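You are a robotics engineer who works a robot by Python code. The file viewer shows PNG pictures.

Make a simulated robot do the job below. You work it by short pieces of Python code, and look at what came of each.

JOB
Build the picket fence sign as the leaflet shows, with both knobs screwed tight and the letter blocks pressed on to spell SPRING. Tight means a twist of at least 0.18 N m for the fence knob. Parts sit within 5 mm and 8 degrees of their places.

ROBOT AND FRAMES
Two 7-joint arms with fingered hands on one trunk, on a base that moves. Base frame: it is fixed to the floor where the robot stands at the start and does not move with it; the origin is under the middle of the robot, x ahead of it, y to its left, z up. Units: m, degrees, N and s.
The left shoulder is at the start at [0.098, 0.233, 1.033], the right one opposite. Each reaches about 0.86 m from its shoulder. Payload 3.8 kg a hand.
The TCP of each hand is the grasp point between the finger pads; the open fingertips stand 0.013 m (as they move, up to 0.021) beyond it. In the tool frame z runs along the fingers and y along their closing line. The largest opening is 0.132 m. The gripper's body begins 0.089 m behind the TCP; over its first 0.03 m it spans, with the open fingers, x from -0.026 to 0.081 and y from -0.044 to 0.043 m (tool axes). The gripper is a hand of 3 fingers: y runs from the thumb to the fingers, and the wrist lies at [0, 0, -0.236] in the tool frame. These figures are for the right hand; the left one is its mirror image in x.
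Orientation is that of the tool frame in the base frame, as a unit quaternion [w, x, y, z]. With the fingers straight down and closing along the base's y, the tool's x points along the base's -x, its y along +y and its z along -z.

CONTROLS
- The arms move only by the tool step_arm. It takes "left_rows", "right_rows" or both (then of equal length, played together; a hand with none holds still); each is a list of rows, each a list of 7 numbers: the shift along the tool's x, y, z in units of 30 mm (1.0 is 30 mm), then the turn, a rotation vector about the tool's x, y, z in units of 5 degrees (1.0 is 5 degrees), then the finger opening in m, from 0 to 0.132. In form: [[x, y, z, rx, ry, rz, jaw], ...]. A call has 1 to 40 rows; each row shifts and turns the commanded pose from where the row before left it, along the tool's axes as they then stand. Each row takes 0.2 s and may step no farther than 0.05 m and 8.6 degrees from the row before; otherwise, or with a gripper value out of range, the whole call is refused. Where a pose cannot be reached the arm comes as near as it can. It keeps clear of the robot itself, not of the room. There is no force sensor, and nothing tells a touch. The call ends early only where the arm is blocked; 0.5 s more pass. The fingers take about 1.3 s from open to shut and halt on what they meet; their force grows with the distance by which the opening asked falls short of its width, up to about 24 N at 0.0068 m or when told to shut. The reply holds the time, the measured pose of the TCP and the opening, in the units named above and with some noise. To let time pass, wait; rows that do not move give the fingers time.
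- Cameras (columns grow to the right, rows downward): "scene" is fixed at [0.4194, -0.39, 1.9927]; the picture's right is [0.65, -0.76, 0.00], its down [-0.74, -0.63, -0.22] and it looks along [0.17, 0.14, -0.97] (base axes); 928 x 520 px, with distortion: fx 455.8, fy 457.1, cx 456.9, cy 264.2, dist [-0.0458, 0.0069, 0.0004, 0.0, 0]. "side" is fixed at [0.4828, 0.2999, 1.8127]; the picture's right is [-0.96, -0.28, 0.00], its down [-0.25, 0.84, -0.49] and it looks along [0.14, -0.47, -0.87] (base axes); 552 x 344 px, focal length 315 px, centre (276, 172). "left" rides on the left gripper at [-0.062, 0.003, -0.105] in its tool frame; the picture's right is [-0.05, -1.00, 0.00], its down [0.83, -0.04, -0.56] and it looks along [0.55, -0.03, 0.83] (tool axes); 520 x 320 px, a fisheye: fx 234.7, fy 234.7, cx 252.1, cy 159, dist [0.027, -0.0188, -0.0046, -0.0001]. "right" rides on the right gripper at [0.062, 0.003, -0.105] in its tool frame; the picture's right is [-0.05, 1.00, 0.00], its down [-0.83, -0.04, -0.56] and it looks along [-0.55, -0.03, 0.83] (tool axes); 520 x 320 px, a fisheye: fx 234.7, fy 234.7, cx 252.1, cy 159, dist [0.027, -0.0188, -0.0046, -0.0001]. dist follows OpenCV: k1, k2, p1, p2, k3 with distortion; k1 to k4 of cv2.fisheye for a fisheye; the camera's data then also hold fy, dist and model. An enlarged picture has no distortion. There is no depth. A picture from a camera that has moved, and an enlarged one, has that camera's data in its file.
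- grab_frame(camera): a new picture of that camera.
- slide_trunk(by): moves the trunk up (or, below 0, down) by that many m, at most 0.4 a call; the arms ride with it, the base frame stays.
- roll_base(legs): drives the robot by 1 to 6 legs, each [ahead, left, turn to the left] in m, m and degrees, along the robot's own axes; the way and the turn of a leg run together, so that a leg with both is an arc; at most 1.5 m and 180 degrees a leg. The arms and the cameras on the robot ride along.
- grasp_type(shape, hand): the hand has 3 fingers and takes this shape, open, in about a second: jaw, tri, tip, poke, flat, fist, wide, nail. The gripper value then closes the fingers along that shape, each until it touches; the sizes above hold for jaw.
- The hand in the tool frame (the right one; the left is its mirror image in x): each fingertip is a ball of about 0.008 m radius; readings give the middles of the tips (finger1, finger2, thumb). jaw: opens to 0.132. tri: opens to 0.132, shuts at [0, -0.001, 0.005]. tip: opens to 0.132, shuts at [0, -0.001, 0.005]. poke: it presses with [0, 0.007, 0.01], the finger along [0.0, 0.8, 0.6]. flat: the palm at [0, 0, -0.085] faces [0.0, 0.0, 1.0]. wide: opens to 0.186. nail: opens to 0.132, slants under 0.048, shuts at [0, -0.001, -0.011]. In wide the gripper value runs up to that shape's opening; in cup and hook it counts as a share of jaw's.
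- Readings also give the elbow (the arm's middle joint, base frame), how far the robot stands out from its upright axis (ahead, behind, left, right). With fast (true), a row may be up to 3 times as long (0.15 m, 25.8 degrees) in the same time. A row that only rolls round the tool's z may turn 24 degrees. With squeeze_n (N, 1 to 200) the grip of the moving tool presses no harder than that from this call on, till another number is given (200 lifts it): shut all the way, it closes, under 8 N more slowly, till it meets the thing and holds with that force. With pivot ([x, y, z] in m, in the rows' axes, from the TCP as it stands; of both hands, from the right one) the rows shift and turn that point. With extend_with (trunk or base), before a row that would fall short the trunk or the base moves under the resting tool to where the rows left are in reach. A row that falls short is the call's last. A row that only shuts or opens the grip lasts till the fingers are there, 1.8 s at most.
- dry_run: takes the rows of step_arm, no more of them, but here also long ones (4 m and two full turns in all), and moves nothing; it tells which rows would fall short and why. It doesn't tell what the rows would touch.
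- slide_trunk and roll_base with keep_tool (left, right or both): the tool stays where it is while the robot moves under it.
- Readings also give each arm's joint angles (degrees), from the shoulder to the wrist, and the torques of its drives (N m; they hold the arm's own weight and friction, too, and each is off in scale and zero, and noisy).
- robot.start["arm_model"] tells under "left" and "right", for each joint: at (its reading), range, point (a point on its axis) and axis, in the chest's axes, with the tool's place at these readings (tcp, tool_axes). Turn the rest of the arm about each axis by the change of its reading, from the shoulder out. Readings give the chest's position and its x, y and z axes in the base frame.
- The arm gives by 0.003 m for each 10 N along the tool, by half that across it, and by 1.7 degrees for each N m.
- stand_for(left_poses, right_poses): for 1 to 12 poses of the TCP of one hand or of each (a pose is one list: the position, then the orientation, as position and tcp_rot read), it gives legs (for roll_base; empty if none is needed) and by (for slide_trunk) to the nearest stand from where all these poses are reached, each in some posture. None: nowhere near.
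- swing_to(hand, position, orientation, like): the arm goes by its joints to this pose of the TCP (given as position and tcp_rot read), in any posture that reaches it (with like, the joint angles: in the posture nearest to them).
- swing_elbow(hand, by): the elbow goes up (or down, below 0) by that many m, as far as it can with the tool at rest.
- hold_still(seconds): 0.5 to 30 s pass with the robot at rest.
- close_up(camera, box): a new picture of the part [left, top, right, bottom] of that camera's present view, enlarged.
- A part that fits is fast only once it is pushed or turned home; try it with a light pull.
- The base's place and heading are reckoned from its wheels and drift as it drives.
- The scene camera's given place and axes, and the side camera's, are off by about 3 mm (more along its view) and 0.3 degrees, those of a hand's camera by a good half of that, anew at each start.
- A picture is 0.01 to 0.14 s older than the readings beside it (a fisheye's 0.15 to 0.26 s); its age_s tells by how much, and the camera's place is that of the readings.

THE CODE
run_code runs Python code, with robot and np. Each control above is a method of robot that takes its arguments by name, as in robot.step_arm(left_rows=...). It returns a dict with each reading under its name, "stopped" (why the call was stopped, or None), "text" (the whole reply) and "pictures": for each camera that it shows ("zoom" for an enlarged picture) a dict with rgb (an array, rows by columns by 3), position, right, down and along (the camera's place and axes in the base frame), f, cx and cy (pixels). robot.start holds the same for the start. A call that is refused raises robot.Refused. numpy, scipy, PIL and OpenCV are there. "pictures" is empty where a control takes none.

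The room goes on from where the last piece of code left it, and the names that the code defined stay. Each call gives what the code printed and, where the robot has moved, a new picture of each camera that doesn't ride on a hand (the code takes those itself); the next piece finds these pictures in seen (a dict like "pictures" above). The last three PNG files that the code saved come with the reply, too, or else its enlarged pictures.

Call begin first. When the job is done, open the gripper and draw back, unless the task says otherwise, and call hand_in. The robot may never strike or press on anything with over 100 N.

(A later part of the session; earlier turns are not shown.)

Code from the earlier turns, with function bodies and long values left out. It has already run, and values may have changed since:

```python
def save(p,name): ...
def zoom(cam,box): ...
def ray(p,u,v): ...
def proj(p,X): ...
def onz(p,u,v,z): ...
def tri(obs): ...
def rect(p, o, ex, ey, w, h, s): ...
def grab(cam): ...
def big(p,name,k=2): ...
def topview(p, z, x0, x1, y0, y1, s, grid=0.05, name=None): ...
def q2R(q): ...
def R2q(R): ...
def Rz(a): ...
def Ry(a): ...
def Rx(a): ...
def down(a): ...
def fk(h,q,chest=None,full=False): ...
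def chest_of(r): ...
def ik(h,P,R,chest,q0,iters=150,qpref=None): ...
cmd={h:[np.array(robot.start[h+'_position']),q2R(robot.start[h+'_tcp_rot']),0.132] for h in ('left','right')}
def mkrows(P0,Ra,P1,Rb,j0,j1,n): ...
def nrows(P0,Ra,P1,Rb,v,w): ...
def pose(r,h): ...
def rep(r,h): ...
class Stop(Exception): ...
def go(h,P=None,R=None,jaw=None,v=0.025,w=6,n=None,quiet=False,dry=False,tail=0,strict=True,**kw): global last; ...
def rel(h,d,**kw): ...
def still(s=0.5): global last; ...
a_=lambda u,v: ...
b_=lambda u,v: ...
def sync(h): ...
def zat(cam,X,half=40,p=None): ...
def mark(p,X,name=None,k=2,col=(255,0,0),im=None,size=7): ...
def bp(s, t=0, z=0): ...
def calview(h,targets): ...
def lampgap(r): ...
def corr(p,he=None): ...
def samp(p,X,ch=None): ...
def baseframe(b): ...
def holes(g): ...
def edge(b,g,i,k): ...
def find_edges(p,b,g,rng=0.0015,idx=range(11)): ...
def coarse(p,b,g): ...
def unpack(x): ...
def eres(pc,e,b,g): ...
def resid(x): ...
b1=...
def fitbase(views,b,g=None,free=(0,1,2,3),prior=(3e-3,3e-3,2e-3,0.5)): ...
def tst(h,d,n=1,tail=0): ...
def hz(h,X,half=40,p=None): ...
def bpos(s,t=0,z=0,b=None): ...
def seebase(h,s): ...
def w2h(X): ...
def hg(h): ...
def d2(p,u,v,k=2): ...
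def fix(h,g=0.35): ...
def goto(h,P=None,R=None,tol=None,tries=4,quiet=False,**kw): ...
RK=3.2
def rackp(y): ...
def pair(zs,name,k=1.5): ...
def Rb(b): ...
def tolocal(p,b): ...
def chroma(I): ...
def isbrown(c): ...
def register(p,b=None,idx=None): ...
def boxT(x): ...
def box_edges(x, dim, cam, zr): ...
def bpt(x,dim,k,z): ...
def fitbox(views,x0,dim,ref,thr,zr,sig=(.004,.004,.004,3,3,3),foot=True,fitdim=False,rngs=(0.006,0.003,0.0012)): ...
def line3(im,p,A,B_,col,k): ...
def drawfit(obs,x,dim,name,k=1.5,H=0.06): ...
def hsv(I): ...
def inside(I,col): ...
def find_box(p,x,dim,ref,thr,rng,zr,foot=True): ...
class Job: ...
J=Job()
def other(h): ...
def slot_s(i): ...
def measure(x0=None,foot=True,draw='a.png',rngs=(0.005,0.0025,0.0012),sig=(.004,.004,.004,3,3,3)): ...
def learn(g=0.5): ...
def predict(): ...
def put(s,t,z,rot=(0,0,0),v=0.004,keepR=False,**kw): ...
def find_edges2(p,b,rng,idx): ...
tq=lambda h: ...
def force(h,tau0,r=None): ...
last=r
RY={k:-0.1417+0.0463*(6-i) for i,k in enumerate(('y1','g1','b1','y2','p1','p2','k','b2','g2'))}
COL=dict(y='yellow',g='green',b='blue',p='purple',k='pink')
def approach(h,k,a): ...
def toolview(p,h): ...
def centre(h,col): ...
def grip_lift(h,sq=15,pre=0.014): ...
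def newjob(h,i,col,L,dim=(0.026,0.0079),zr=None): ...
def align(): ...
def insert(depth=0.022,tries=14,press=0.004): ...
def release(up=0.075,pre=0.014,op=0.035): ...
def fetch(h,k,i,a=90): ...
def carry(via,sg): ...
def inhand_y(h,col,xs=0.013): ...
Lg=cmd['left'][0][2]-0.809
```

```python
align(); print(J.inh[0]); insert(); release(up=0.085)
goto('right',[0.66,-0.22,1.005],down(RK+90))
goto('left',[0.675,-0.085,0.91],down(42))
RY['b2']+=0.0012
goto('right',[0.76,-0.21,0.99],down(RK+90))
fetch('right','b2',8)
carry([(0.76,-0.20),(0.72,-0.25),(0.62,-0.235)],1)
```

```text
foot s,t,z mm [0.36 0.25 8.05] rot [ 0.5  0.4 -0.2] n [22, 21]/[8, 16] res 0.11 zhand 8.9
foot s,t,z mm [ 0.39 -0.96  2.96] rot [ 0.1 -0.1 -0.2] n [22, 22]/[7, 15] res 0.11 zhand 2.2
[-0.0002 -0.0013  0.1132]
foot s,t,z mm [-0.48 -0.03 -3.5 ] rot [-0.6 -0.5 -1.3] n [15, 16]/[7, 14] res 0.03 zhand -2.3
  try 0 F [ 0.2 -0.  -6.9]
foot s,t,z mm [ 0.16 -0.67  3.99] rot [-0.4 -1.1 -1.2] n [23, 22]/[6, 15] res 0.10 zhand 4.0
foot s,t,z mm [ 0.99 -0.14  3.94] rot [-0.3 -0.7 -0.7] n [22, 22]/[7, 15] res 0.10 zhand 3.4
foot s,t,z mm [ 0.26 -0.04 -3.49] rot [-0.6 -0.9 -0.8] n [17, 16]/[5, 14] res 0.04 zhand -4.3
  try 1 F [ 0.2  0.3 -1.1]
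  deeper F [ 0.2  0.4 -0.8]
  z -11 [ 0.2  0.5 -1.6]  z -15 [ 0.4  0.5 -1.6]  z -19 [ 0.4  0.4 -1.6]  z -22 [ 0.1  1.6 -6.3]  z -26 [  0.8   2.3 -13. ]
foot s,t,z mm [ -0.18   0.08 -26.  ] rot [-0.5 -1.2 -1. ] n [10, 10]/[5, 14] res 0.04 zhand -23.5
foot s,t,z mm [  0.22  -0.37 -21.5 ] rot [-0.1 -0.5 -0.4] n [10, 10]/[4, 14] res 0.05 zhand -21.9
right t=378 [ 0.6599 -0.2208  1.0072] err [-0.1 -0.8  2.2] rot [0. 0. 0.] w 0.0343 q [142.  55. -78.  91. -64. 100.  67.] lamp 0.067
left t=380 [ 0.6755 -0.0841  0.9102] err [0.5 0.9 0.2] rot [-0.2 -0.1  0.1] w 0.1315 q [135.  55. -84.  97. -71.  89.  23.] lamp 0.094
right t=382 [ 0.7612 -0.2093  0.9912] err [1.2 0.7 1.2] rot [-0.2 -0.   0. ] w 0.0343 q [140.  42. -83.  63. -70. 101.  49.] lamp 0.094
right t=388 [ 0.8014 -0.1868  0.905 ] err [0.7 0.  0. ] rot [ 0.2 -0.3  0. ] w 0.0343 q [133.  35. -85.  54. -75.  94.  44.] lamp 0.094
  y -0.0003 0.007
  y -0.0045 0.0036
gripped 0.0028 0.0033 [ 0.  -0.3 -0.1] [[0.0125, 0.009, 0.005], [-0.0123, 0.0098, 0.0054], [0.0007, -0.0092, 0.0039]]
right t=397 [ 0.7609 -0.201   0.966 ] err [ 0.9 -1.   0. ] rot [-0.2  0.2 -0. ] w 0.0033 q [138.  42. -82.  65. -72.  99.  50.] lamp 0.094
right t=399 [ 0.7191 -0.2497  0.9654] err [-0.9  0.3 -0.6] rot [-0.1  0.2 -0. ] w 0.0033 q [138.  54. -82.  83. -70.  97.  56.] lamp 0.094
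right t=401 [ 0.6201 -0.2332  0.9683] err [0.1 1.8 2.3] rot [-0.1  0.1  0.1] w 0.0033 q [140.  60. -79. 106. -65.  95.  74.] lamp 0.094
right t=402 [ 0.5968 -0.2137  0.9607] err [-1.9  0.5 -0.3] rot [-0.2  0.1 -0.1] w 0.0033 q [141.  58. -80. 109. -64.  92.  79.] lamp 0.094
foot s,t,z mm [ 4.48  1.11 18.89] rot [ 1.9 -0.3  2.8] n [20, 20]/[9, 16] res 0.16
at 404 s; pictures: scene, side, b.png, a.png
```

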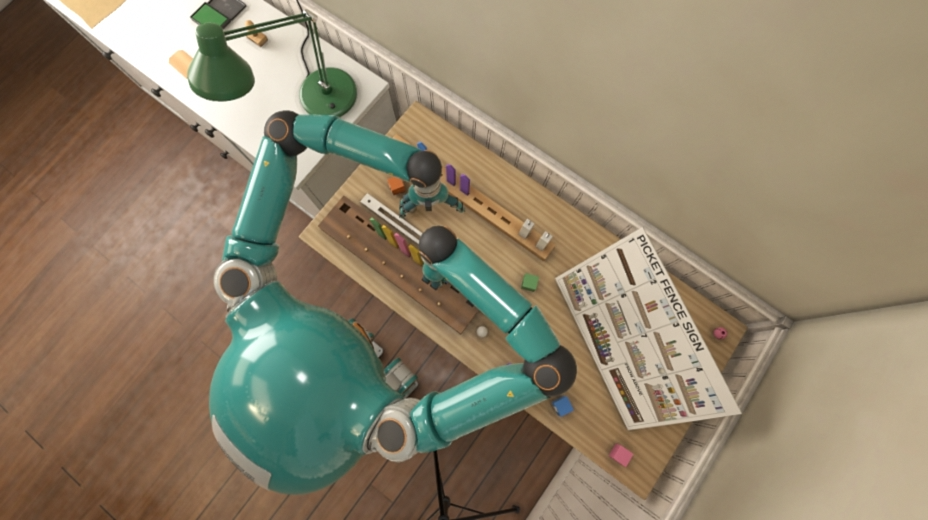

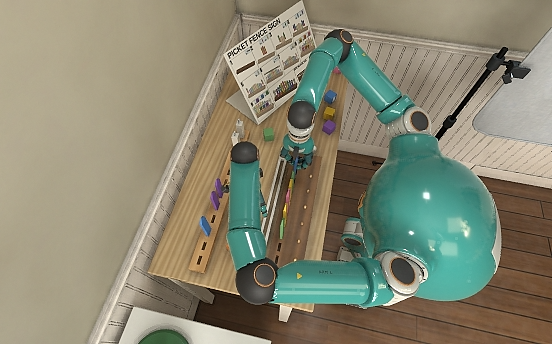

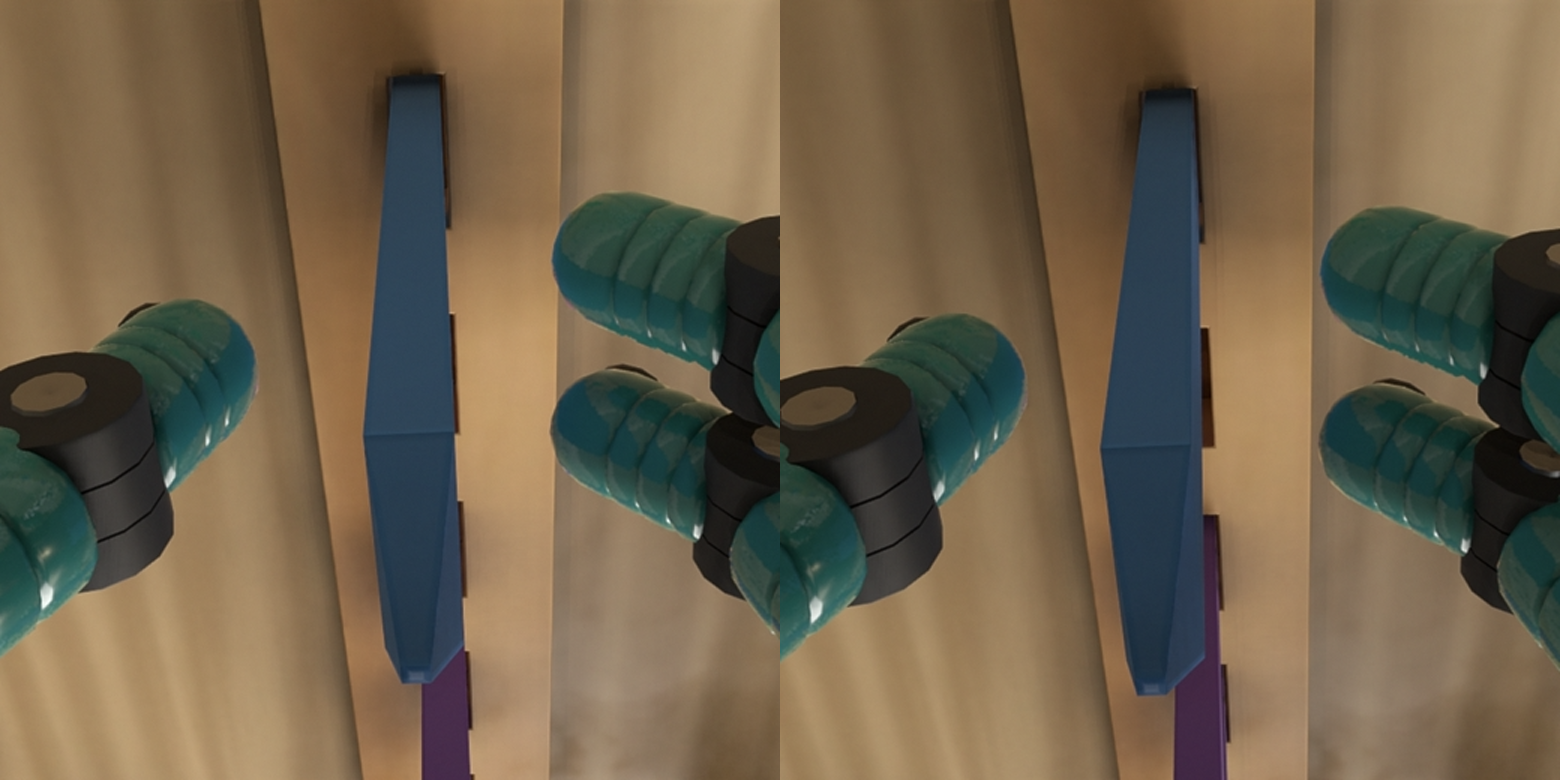

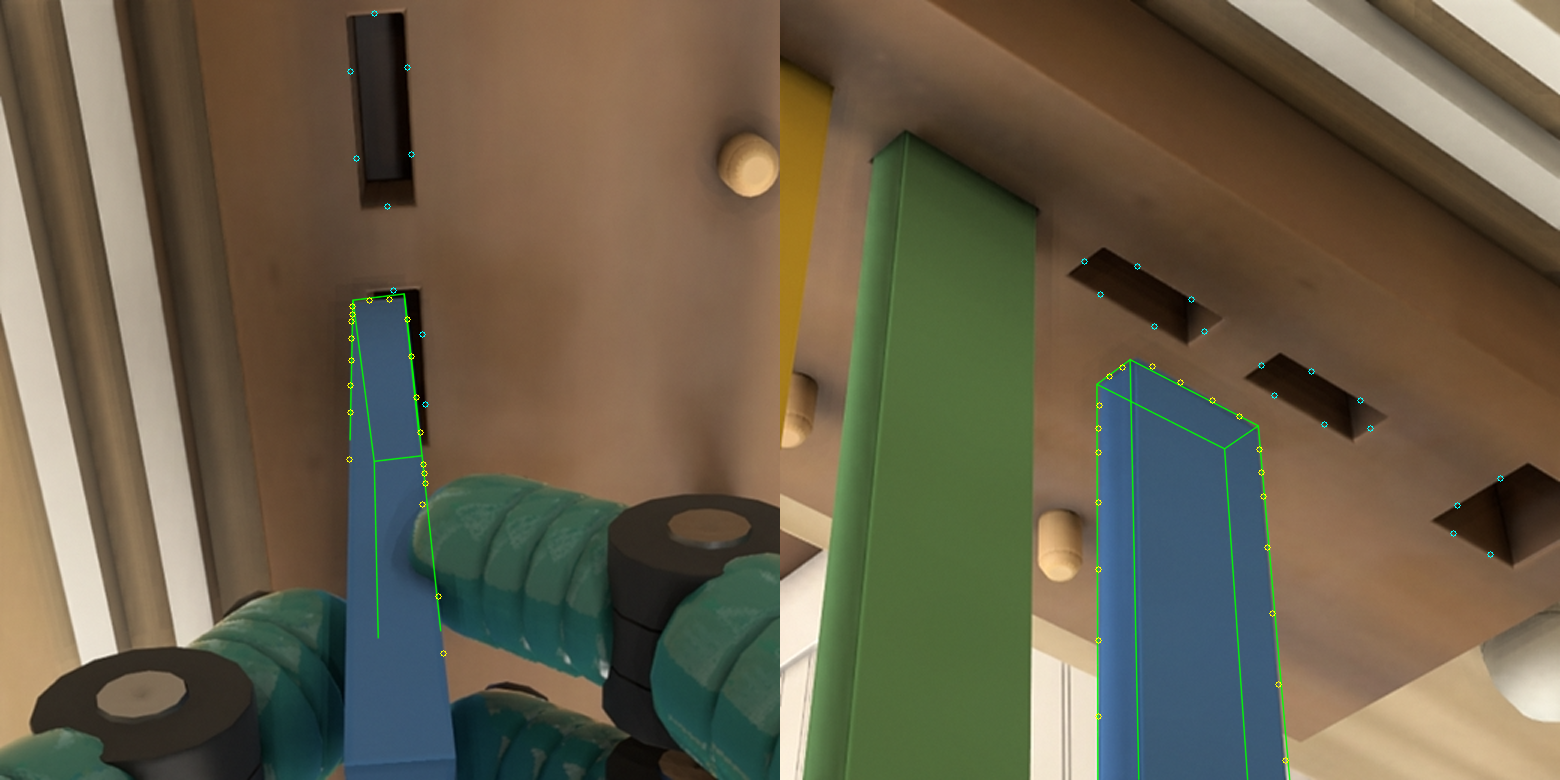

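```python
J.dim=(0.026,0.008)
align(); print(J.inh[0]); insert(); release(up=0.085)
goto('right',[0.66,-0.25,0.99],down(RK+90))
goto('left',[0.69,-0.02,0.99],down(RK+90)); go('left',jaw=0.035,quiet=True)
goto('left',[0.75,0.03,0.985])
goto('right',[0.675,-0.20,0.93],down(140),jaw=0.132)
goto('right',[0.675,-0.115,0.91],down(140))
fetch('left','b1',2)
```

```text
foot s,t,z mm [-1.51  0.88  9.27] rot [ 0.3 -0.2 -2.7] n [18, 21]/[7, 14] res 0.05 zhand 9.5
foot s,t,z mm [-0.67  1.3   4.38] rot [ 0.4 -0.1 -1. ] n [17, 22]/[6, 13] res 0.05 zhand 6.2
[-0.0004 -0.0033  0.0992]
foot s,t,z mm [ 0.16  0.06 -3.5 ] rot [-0.1 -0.5 -1.1] n [14, 16]/[4, 11] res 0.04 zhand -5.8
  try 0 F [ 0.1 -0.1 -0. ]
  deeper F [ 0.1 -0.2 -0. ]
  z -11 [-0.1  0.3  0.3]  z -15 [ 0.1  0.1 -0.1]  z -19 [-0.1  0.1  0.4]  z -22 [ 0.1  0.8 -3.1]  z -26 [  0.1   1.9 -12.6]
foot s,t,z mm [  0.24   0.06 -25.99] rot [ 0.3 -0.7 -0.7] n [8, 8]/[4, 12] res 0.04 zhand -22.8
foot s,t,z mm [  0.23   0.28 -21.5 ] rot [ 0.1 -0.4 -0.7] n [8, 8]/[5, 10] res 0.03 zhand -23.2
right t=422 [ 0.6603 -0.2518  0.9907] err [ 0.3 -1.8  0.7] rot [ 0.2  0.2 -0.2] w 0.0349 q [140.  60. -79.  96. -65.  99.  65.] lamp 0.094
left t=425 [ 0.693  -0.0202  0.9903] err [ 3.  -0.2  0.3] rot [ 0.2  0.2 -0.3] w 0.1315 q [144.  62. -88.  91. -64.  96.  63.] lamp 0.085
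left t=429 [0.7493 0.0271 0.9853] err [-0.7 -2.9  0.3] rot [ 0.1  0.1 -0.2] w 0.0362 q [141.  62. -90.  78. -67.  98.  49.] lamp 0.078
right t=432 [ 0.6756 -0.2002  0.9315] err [ 0.6 -0.2  1.5] rot [-0.1  0.  -0.2] w 0.1316 q [134.  51. -78.  93. -72.  95.  23.] lamp 0.076
right t=433 [ 0.6752 -0.115   0.909 ] err [ 0.2  0.  -1. ] rot [-0.2  0.1  0.2] w 0.1316 q [134.  37. -78.  83. -74.  93.  26.] lamp 0.076
left t=438 [0.7872 0.0431 0.906 ] err [-0.7  0.4  1. ] rot [0.2 0.1 0.2] w 0.0363 q [133.  59. -92.  73. -71.  90.  44.] lamp 0.068
  y -0.0028 0.0052
  y -0.0036 0.0045
gripped 0.0069 0.0069 [-0.1  0.2 -0.3] [[-0.0114, 0.0097, 0.004], [0.0123, 0.0096, 0.0036], [0.0002, -0.01, 0.0029]]
at 445 s; pictures: scene, side, a.png, b.png
```

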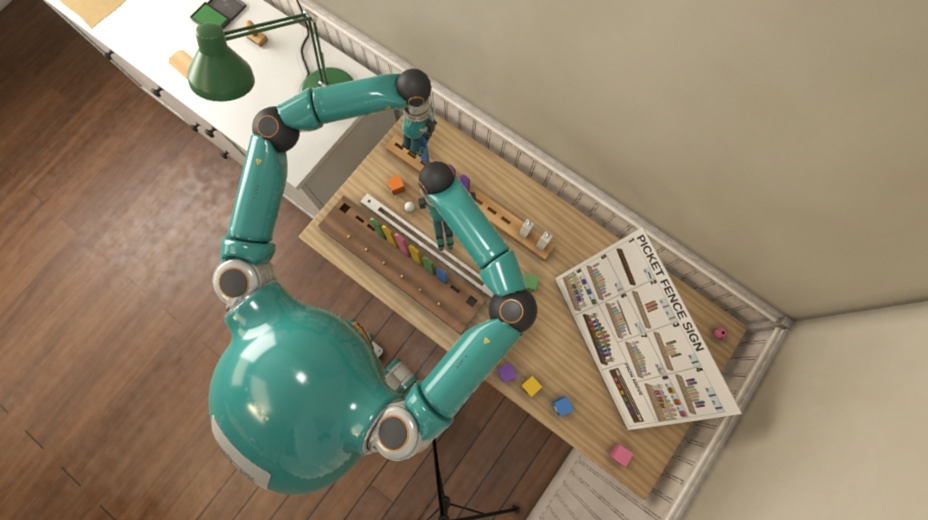

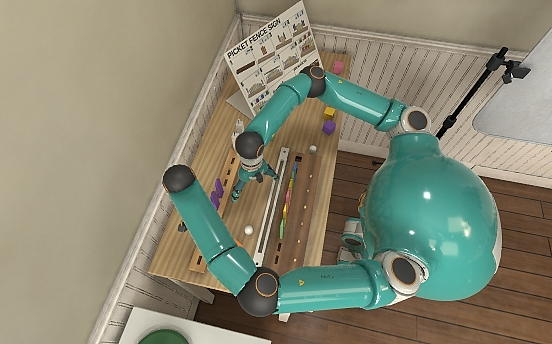

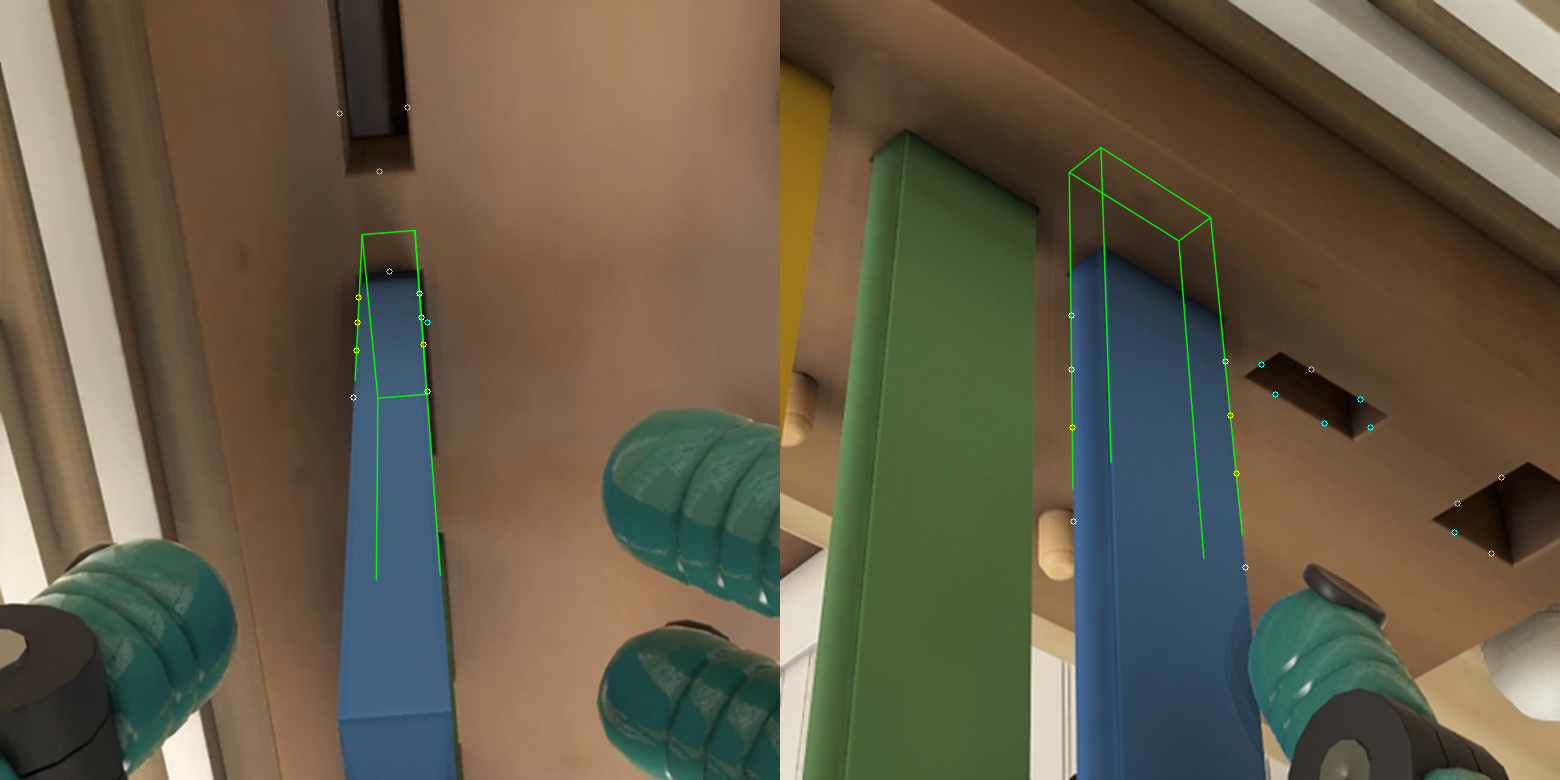

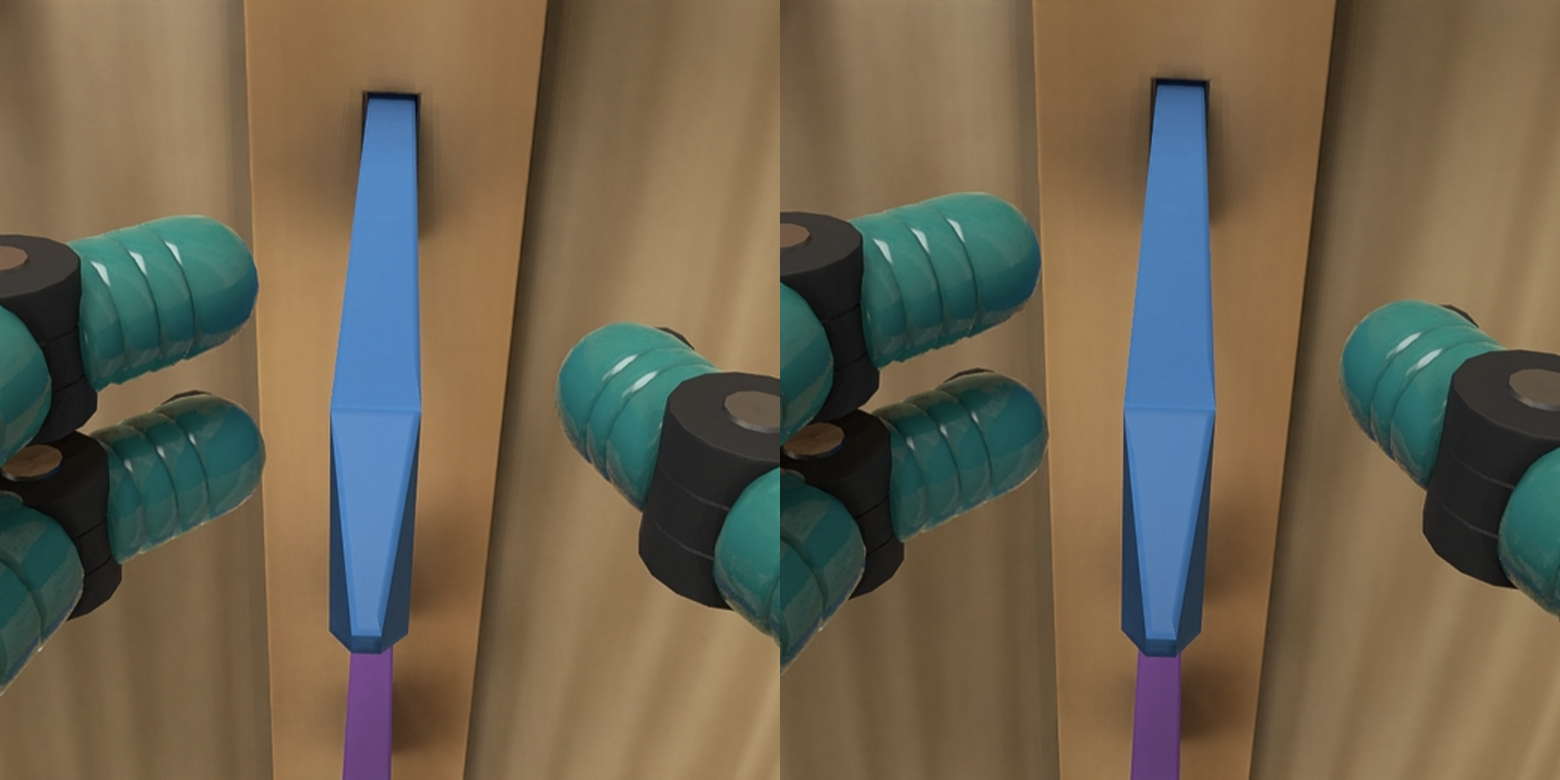

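```python
def elbow_up(by=0.05):
    global last
    last=robot.swing_elbow(hand='left',by=by); still(); fix('left'); print('elbow',last['left_elbow'],lampgap(last))
goto('left',[0.74,0.04,J.L+0.87],v=0.015); elbow_up(0.05)
carry([(0.68,0.04),(0.63,0.035)],-1); print(lampgap(last))
align(); print(J.inh[0],lampgap(last)); insert(); print(lampgap(last)); release(up=0.085); print(lampgap(last))
```

```text
left t=447 [0.7383 0.0411 0.9651] err [-1.7  1.1 -1.4] rot [0.1 0.  0.1] w 0.0069 q [138.  66. -89.  83. -69.  96.  51.] lamp 0.057
elbow [0.5019, 0.2228, 1.2073] 0.098
left t=450 [0.6814 0.0385 0.9665] err [ 1.4 -1.5 -0. ] rot [0. 0. 0.] w 0.0069 q [ 152.   71. -105.   98.  -61.   88.   56.] lamp 0.073
left t=452 [0.6311 0.0367 0.9658] err [ 1.1  1.7 -0.7] rot [0. 0. 0.] w 0.0069 q [ 153.   77. -101.  110.  -60.   88.   64.] lamp 0.065
left t=453 [0.5823 0.0379 0.9622] err [-1.9  1.   0.7] rot [-0.3 -0.2 -0.4] w 0.0069 q [153.  82. -96. 121. -60.  88.  71.] lamp 0.059
foot s,t,z mm [-3.76  1.23 20.69] rot [ 1.6 -1.  -0.6] n [18, 20]/[8, 18] res 0.04
0.059
foot s,t,z mm [0.85 0.38 8.46] rot [-0.   0.4 -0.2] n [18, 21]/[5, 16] res 0.06 zhand 7.9
foot s,t,z mm [0.71 0.56 3.27] rot [-0.1  0.5 -0.2] n [18, 21]/[5, 15] res 0.06 zhand 2.7
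[ 0.0008 -0.0027  0.0962] 0.054
foot s,t,z mm [-0.11 -0.1  -3.51] rot [0.1 0.3 0.2] n [16, 15]/[5, 15] res 0.06 zhand -3.1
  try 0 F [ 0.   0.2 -0. ]
  deeper F [-0.2  0.2 -0.3]
  z -11 [-0.2 -0.   0.2]  z -15 [-0.2  0.  -0.3]  z -19 [-0.3  0.   0.4]  z -22 [-0.1  0.2 -3.6]  z -26 [  0.6  -0.8 -10.6]
foot s,t,z mm [  0.49   0.22 -26.  ] rot [-0.8 -0.4  0.3] n [8, 8]/[3, 15] res 0.07 zhand -20.9
0.044
foot s,t,z mm [  0.41   0.33 -21.5 ] rot [ 0.2 -0.3  0.4] n [8, 8]/[3, 15] res 0.08 zhand -21.1
0.06
at 472 s; pictures: scene, side, a.png
```

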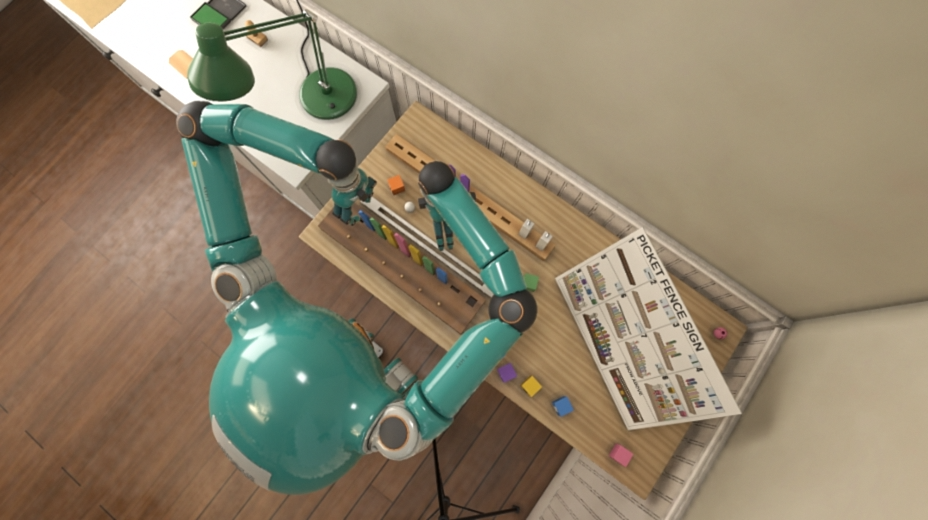

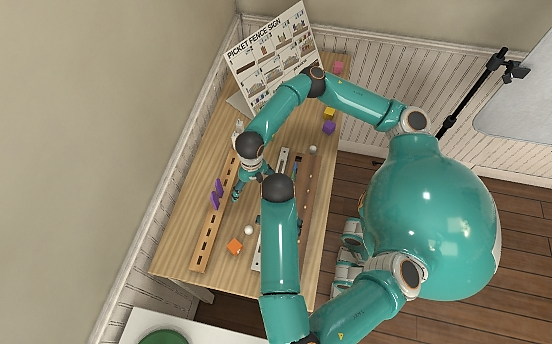

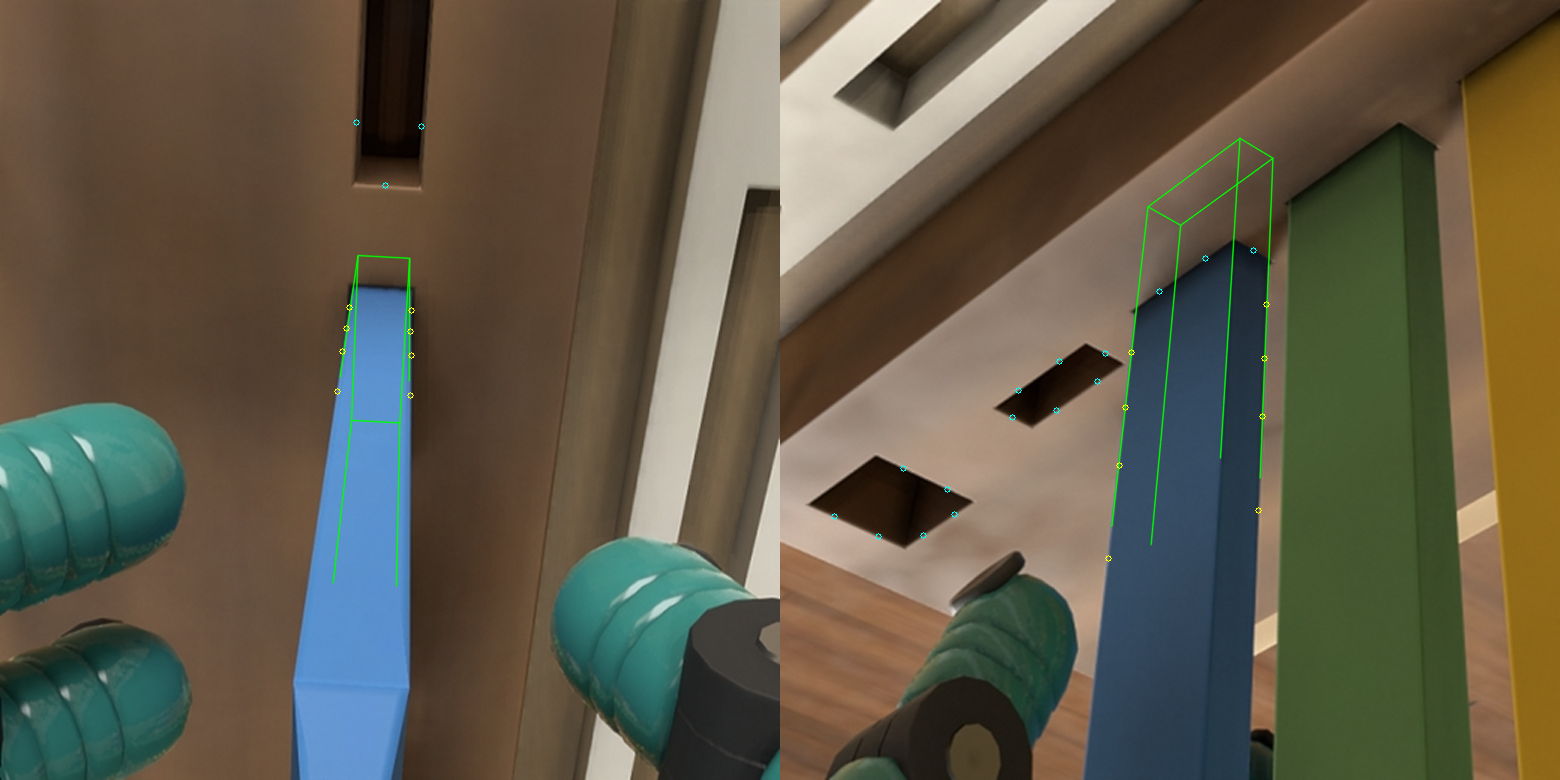

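```python
goto('right',[0.675,-0.22,0.91],down(140))
goto('left',[0.66,0.02,0.99],down(RK+90))
goto('left',[0.75,-0.03,0.975])
fetch('left','p1',1); J.half=(55,30)
goto('left',[0.76,-0.03,J.L+0.87],v=0.015)
goto('left',[0.72,0.04,J.L+0.87],v=0.015); elbow_up(0.05)
goto('left',[0.66,0.07,J.L+0.87],v=0.015)
goto('right',[0.675,-0.08,0.91],down(140))
carry([(0.62,0.075)],-1); print(lampgap(last))
```

```text
right t=474 [ 0.6739 -0.2188  0.9115] err [-1.1  1.2  1.5] rot [-0.  -0.1  0.1] w 0.1316 q [131.  54. -78.  97. -74.  93.  22.] lamp 0.06
left t=476 [0.6603 0.0213 0.9891] err [ 0.3  1.3 -0.9] rot [ 0.1 -0.1  0.3] w 0.0351 q [146.  72. -90. 101. -62.  95.  63.] lamp 0.059
left t=477 [ 0.7506 -0.0322  0.9754] err [ 0.6 -2.2  0.4] rot [-0.  -0.1  0.2] w 0.0351 q [142.  54. -91.  75. -66.  95.  54.] lamp 0.112
left t=482 [ 0.7927 -0.05    0.8906] err [-0.3 -0.9  0.6] rot [ 0.  -0.1 -0.2] w 0.0351 q [135.  47. -94.  67. -69.  87.  50.] lamp 0.136
  y -0.0043 0.004
gripped 0.0042 0.0042 [ 0.3 -0.3 -0.7] [[-0.0115, 0.0084, 0.0046], [0.0117, 0.0102, 0.0048], [-0.0008, -0.0109, 0.0033]]
left t=490 [ 0.7576 -0.0315  0.9505] err [-2.4 -1.5 -0.7] rot [-0.1  0.  -0.1] w 0.0042 q [141.  54. -92.  75. -67.  92.  53.] lamp 0.112
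left t=492 [0.7211 0.0396 0.9514] err [ 1.1 -0.4  0.2] rot [-0.1  0.  -0.1] w 0.0042 q [141.  68. -93.  90. -67.  92.  54.] lamp 0.053
elbow [0.4938, 0.2317, 1.2123] 0.094
left t=496 [0.6611 0.0694 0.9515] err [ 1.1 -0.6  0.3] rot [ 0.1 -0.1  0.1] w 0.0041 q [ 153.   78. -106.  105.  -63.   86.   56.] lamp 0.06
right t=498 [ 0.6756 -0.0801  0.9079] err [ 0.6 -0.1 -2.1] rot [-0.1 -0.2  0.1] w 0.1316 q [135.  31. -78.  77. -75.  93.  26.] lamp 0.06
left t=499 [0.6202 0.0731 0.9532] err [ 0.2 -1.9  2. ] rot [ 0.  -0.   0.1] w 0.0041 q [ 152.   84. -101.  115.  -63.   89.   61.] lamp 0.055
left t=501 [0.5831 0.0765 0.9481] err [ 1.2 -0.6  1.9] rot [-0.3  0.4  0.2] w 0.0041 q [ 153.   88. -100.  122.  -62.   89.   66.] lamp 0.056
foot s,t,z mm [-6.65  1.64 18.12] rot [ 1.6 -1.3 -0.6] n [16, 20]/[10, 13] res 0.05
0.053
at 502 s; pictures: scene, side, b.png, a.png
```

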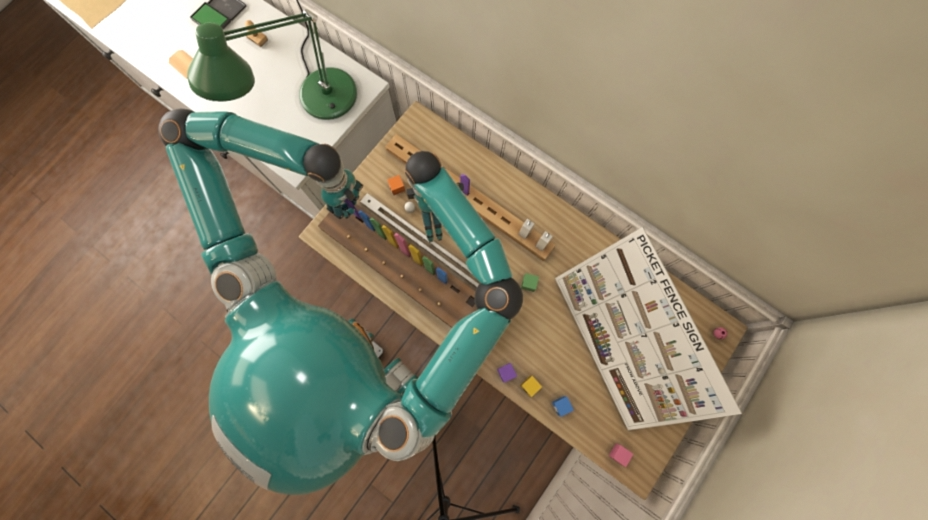

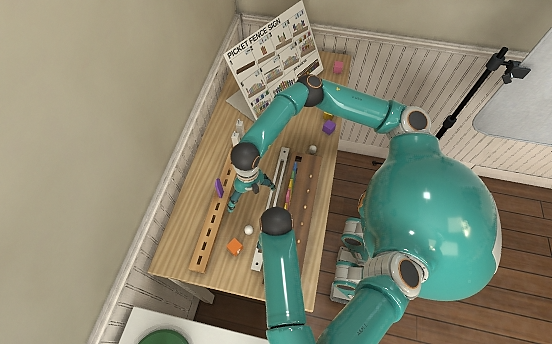

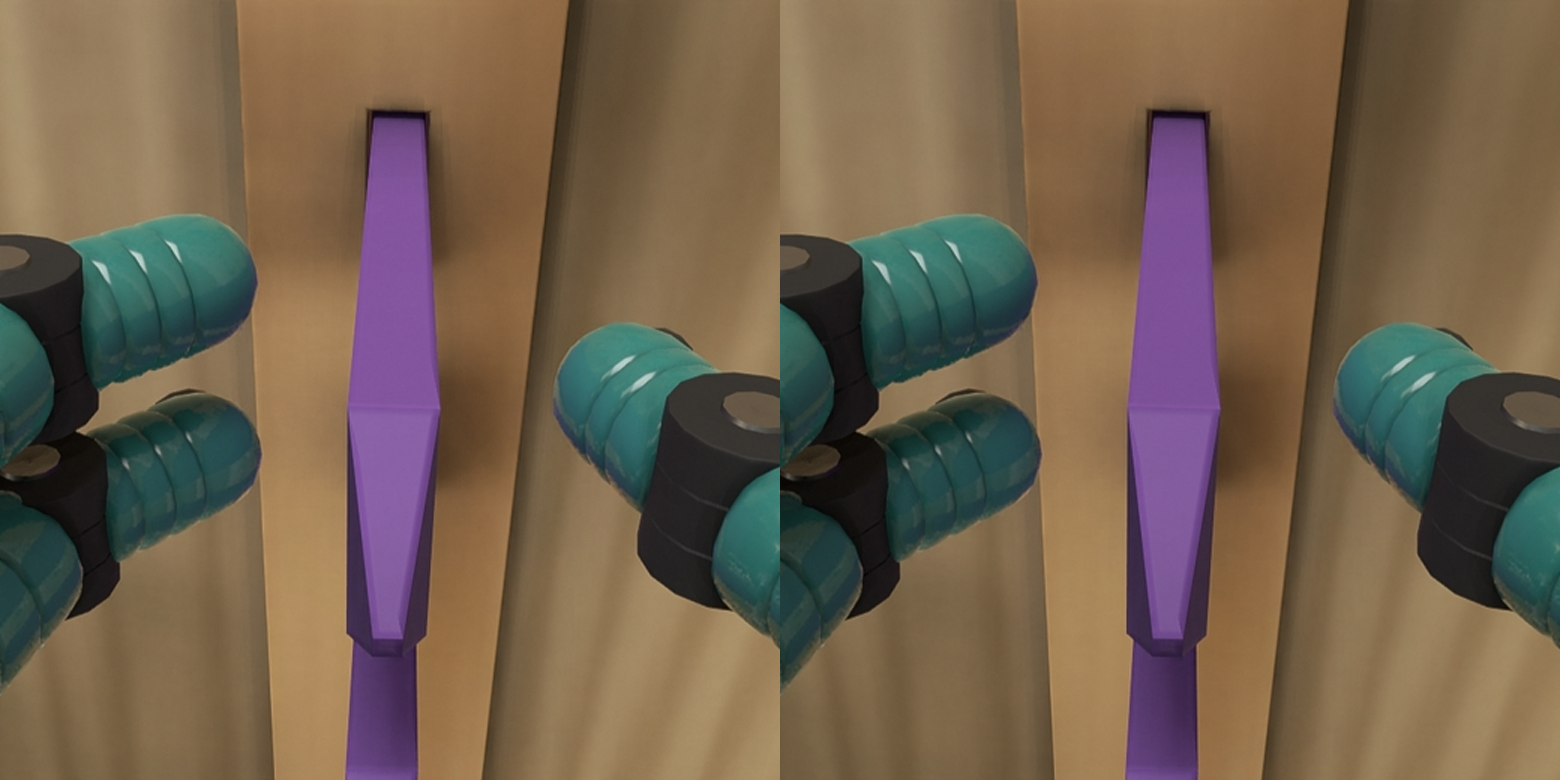

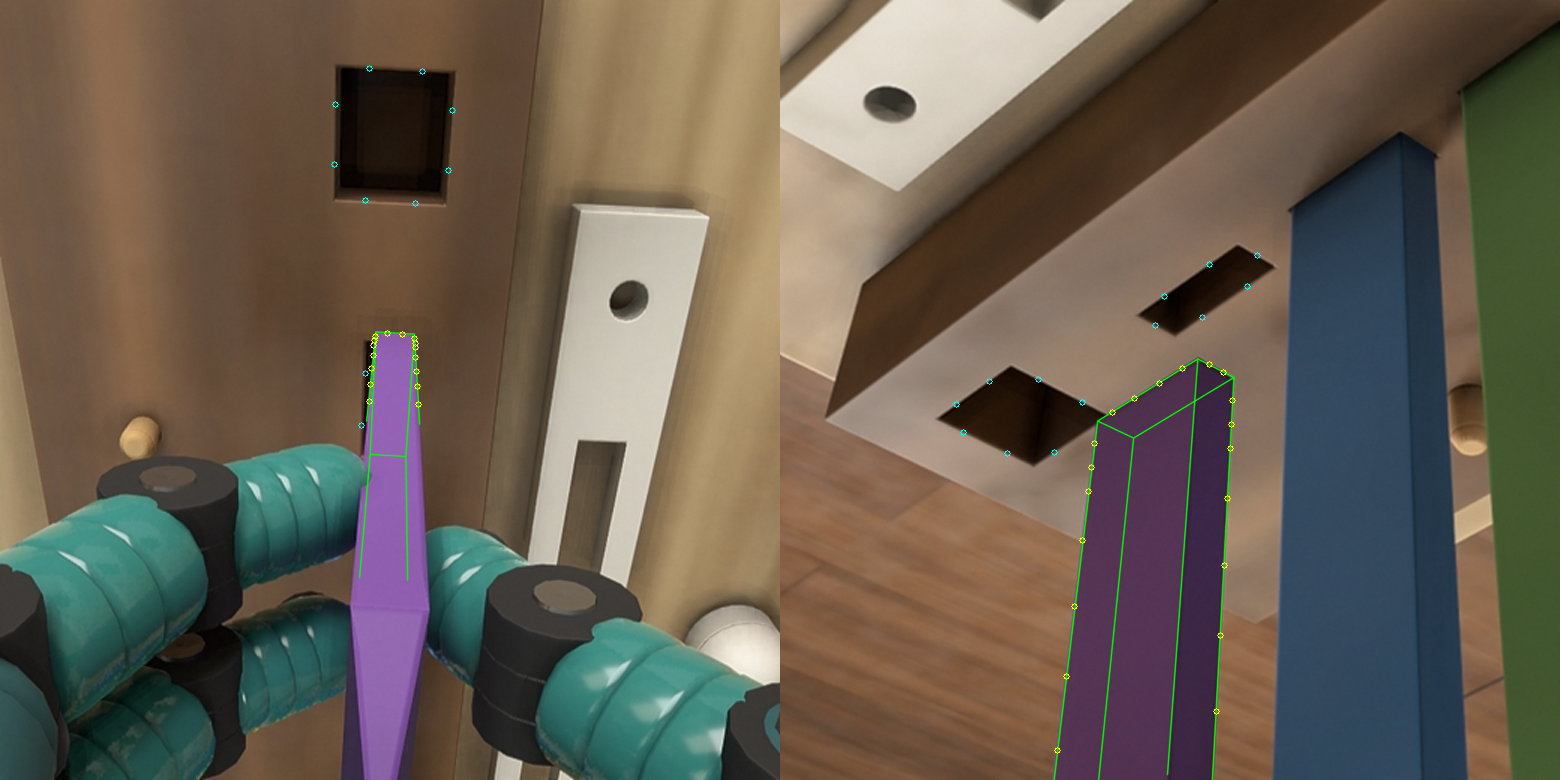

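```python
align(); print(J.inh[0],lampgap(last)); insert(); print(lampgap(last)); release(up=0.085); print(lampgap(last))
goto('right',[0.68,-0.12,0.975],down(RK+90)); go('right',jaw=0.035,quiet=True)
goto('left',[0.63,0.06,0.985],down(70))
goto('right',[0.76,-0.10,0.97])
RY['p2']+=0.0008
fetch('right','p2',9); J.half=(55,30)
```

```text
foot s,t,z mm [-0.52  0.83  8.71] rot [ 0.1  1.  -0.5] n [16, 10]/[9, 13] res 0.03 zhand 9.8
foot s,t,z mm [-0.02 -1.42  2.47] rot [-0.6  0.4 -0.2] n [16, 9]/[9, 12] res 0.05 zhand 0.3
[-0.0052 -0.0044  0.0803] 0.045
foot s,t,z mm [-0.12 -0.02 -3.5 ] rot [-0.6  0.   0.3] n [14, 8]/[8, 11] res 0.05 zhand -3.4
  try 0 F [-0.2  0.1 -1.3]
  deeper F [-0.   0.1 -0.3]
  z -11 [ 0.1  0.1 -0.7]  z -15 [-0.   0.1 -0.5]  z -19 [-0.2  0.1 -1.5]  z -22 [-0.3  0.1 -2.1]  z -26 [  0.2  -1.  -10.8]
foot s,t,z mm [ -0.03   0.09 -26.  ] rot [0.2 0.9 0.5] n [6, 3]/[5, 11] res 0.04 zhand -20.2
0.038
foot s,t,z mm [  0.09   0.12 -21.45] rot [ 0.4 -0.3  0.5] n [6, 4]/[4, 11] res 0.05 zhand -20.0
0.057
right t=522 [ 0.6809 -0.1206  0.975 ] err [ 0.9 -0.6  0. ] rot [ 0.2  0.1 -0.4] w 0.1316 q [141.  38. -80.  77. -68.  96.  68.] lamp 0.058
left t=526 [0.6292 0.0599 0.9854] err [-0.8 -0.1  0.4] rot [-0.1  0.1  0.3] w 0.0348 q [147.  81. -90. 109. -62.  96.  40.] lamp 0.048
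right t=528 [ 0.762  -0.099   0.9709] err [2.  1.  0.9] rot [ 0.2  0.1 -0.1] w 0.0347 q [141.  23. -82.  44. -72. 100.  49.] lamp 0.048
right t=533 [ 0.7952 -0.095   0.891 ] err [-0.4 -0.4  1. ] rot [ 0.   0.1 -0.2] w 0.0347 q [134.  17. -85.  34. -75.  94.  42.] lamp 0.049
  y 0.0033 0.0054
Traceback (most recent call last):
  File "code53", line 7, in <module>
    fetch('right','p2',9); J.half=(55,30)
    ~~~~~^^^^^^^^^^^^^^^^
  File "code46", line 5, in fetch
    z=approach(h,k,a); centre(h,col); zz=hz(h,cmd[h][0],50); pair([z,zz],'b.png')
                       ~~~~~~^^^^^^^
  File "code41", line 5, in centre
    if not 0.006<b-a<0.011: raise Stop('odd width')
                            ^^^^^^^^^^^^^^^^^^^^^^^
Stop: odd width
at 533 s; pictures: scene, side, a.png
```

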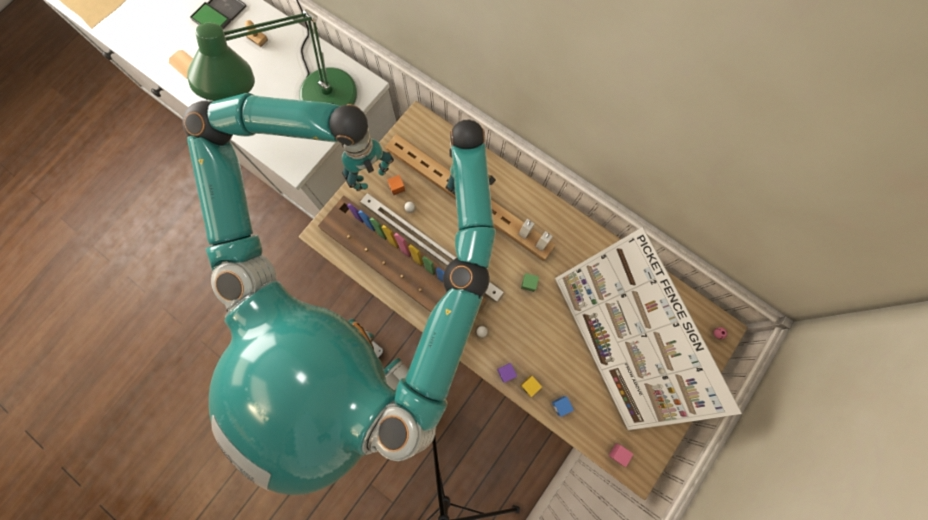

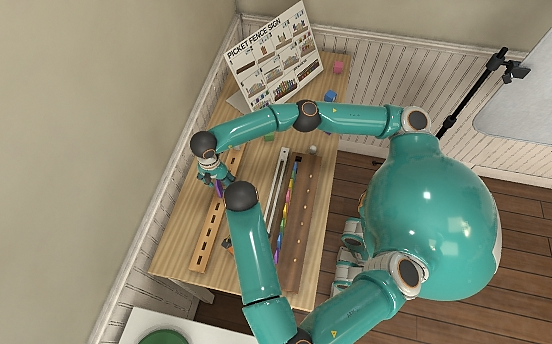

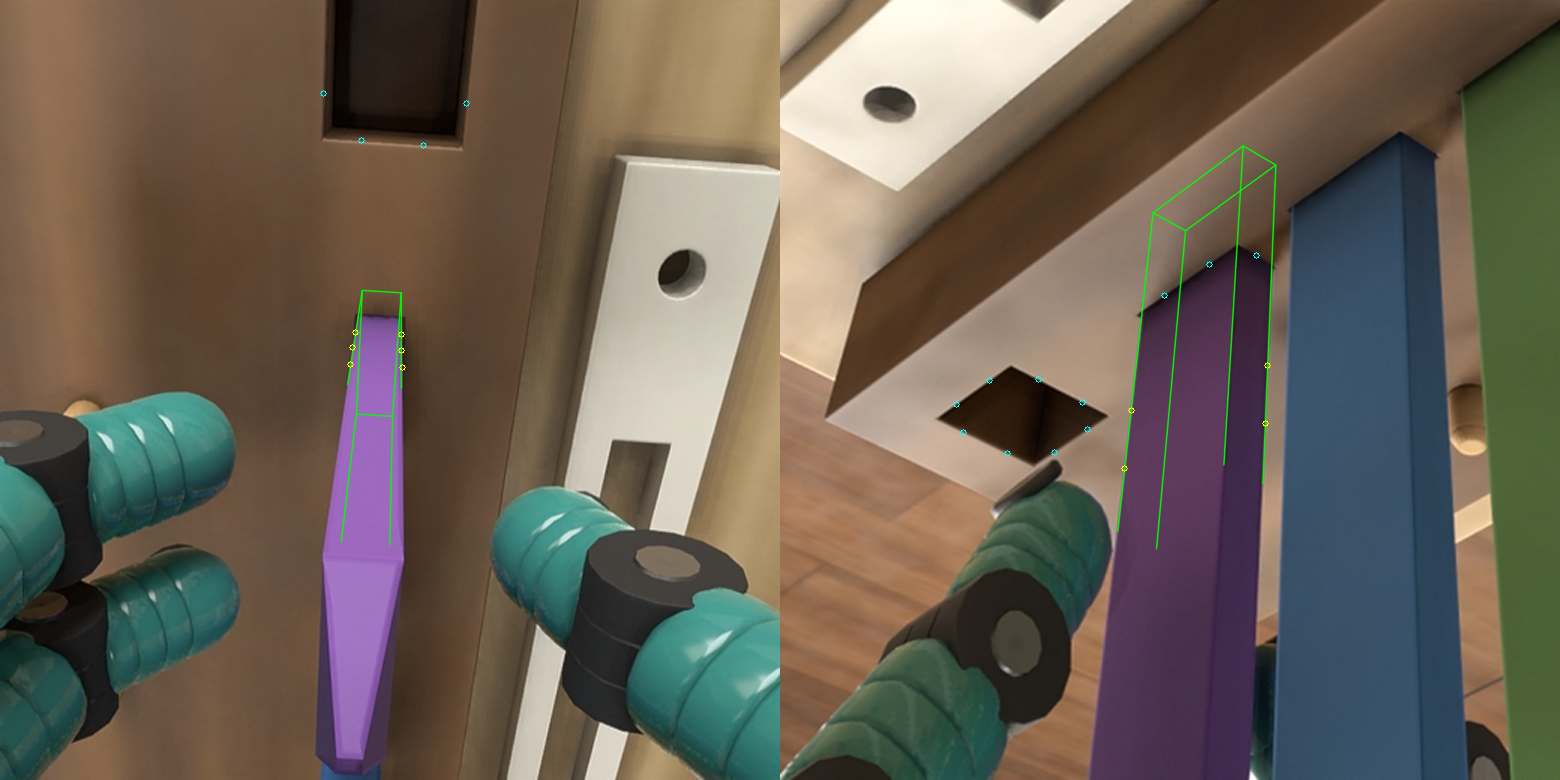

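```python
_ins=inside
def inside(I,col):
    if col=='purple':
        h,s,v=hsv(I); return (h>255)&(h<332)&(s>0.25)&(v>0.12)
    return _ins(I,col)
centre('right','purple'); pair([hz('right',cmd['right'][0],50)],'b.png')
Lg=cmd['right'][0][2]-0.809; grip_lift('right'); newjob('right',9,'purple',Lg); J.off[1]=-0.03*Lg; J.L=Lg; J.half=(55,30)
goto('right',[0.76,-0.11,J.L+0.87],v=0.015)
goto('right',[0.70,-0.27,J.L+0.87],v=0.02)
goto('right',[0.63,-0.275,J.L+0.87],v=0.02)
goto('left',[0.67,0.0,0.97],down(42),jaw=0.132)
goto('left',[0.68,-0.125,0.91],down(42))
carry([],1)
```

```text
y -0.0019 0.0057
  y -0.0016 0.0061
  y -0.006 0.0029
gripped 0.0044 0.0041 [ 0.1 -0.2 -1. ] [[0.011, 0.0091, 0.005], [-0.0117, 0.0089, 0.0048], [0.0003, -0.0113, 0.0028]]
right t=543 [ 0.7601 -0.1097  0.9529] err [0.1 0.3 1.6] rot [ 0.   0.  -0.1] w 0.0041 q [139.  26. -82.  50. -72.  98.  52.] lamp 0.049
right t=546 [ 0.7015 -0.2695  0.9502] err [ 1.5  0.5 -1.1] rot [ 0.   0.  -0.1] w 0.0041 q [136.  60. -82.  91. -70.  96.  59.] lamp 0.048
right t=547 [ 0.6292 -0.2738  0.9508] err [-0.8  1.2 -0.5] rot [ 0.1  0.1 -0.1] w 0.0041 q [138.  67. -81. 109. -66.  93.  69.] lamp 0.049
left t=549 [ 0.6692 -0.0009  0.9697] err [-0.8 -0.9 -0.3] rot [-0.1 -0.   0.1] w 0.1316 q [143.  68. -89. 100. -64.  93.  14.] lamp 0.061
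left t=551 [ 0.6781 -0.1259  0.9111] err [-1.9 -0.9  1.1] rot [-0.1 -0.   0.1] w 0.1316 q [140.  48. -90.  91. -68.  85.  24.] lamp 0.139
right t=553 [ 0.5979 -0.2523  0.9451] err [-3.1  2.1 -1.2] rot [0.2 0.  0.2] w 0.0037 q [138.  65. -80. 114. -66.  91.  76.] lamp 0.139
foot s,t,z mm [ 5.91  2.81 19.95] rot [ 2.9 -0.5  0.1] n [16, 19]/[10, 14] res 0.08
at 554 s; pictures: scene, side, b.png, a.png
```

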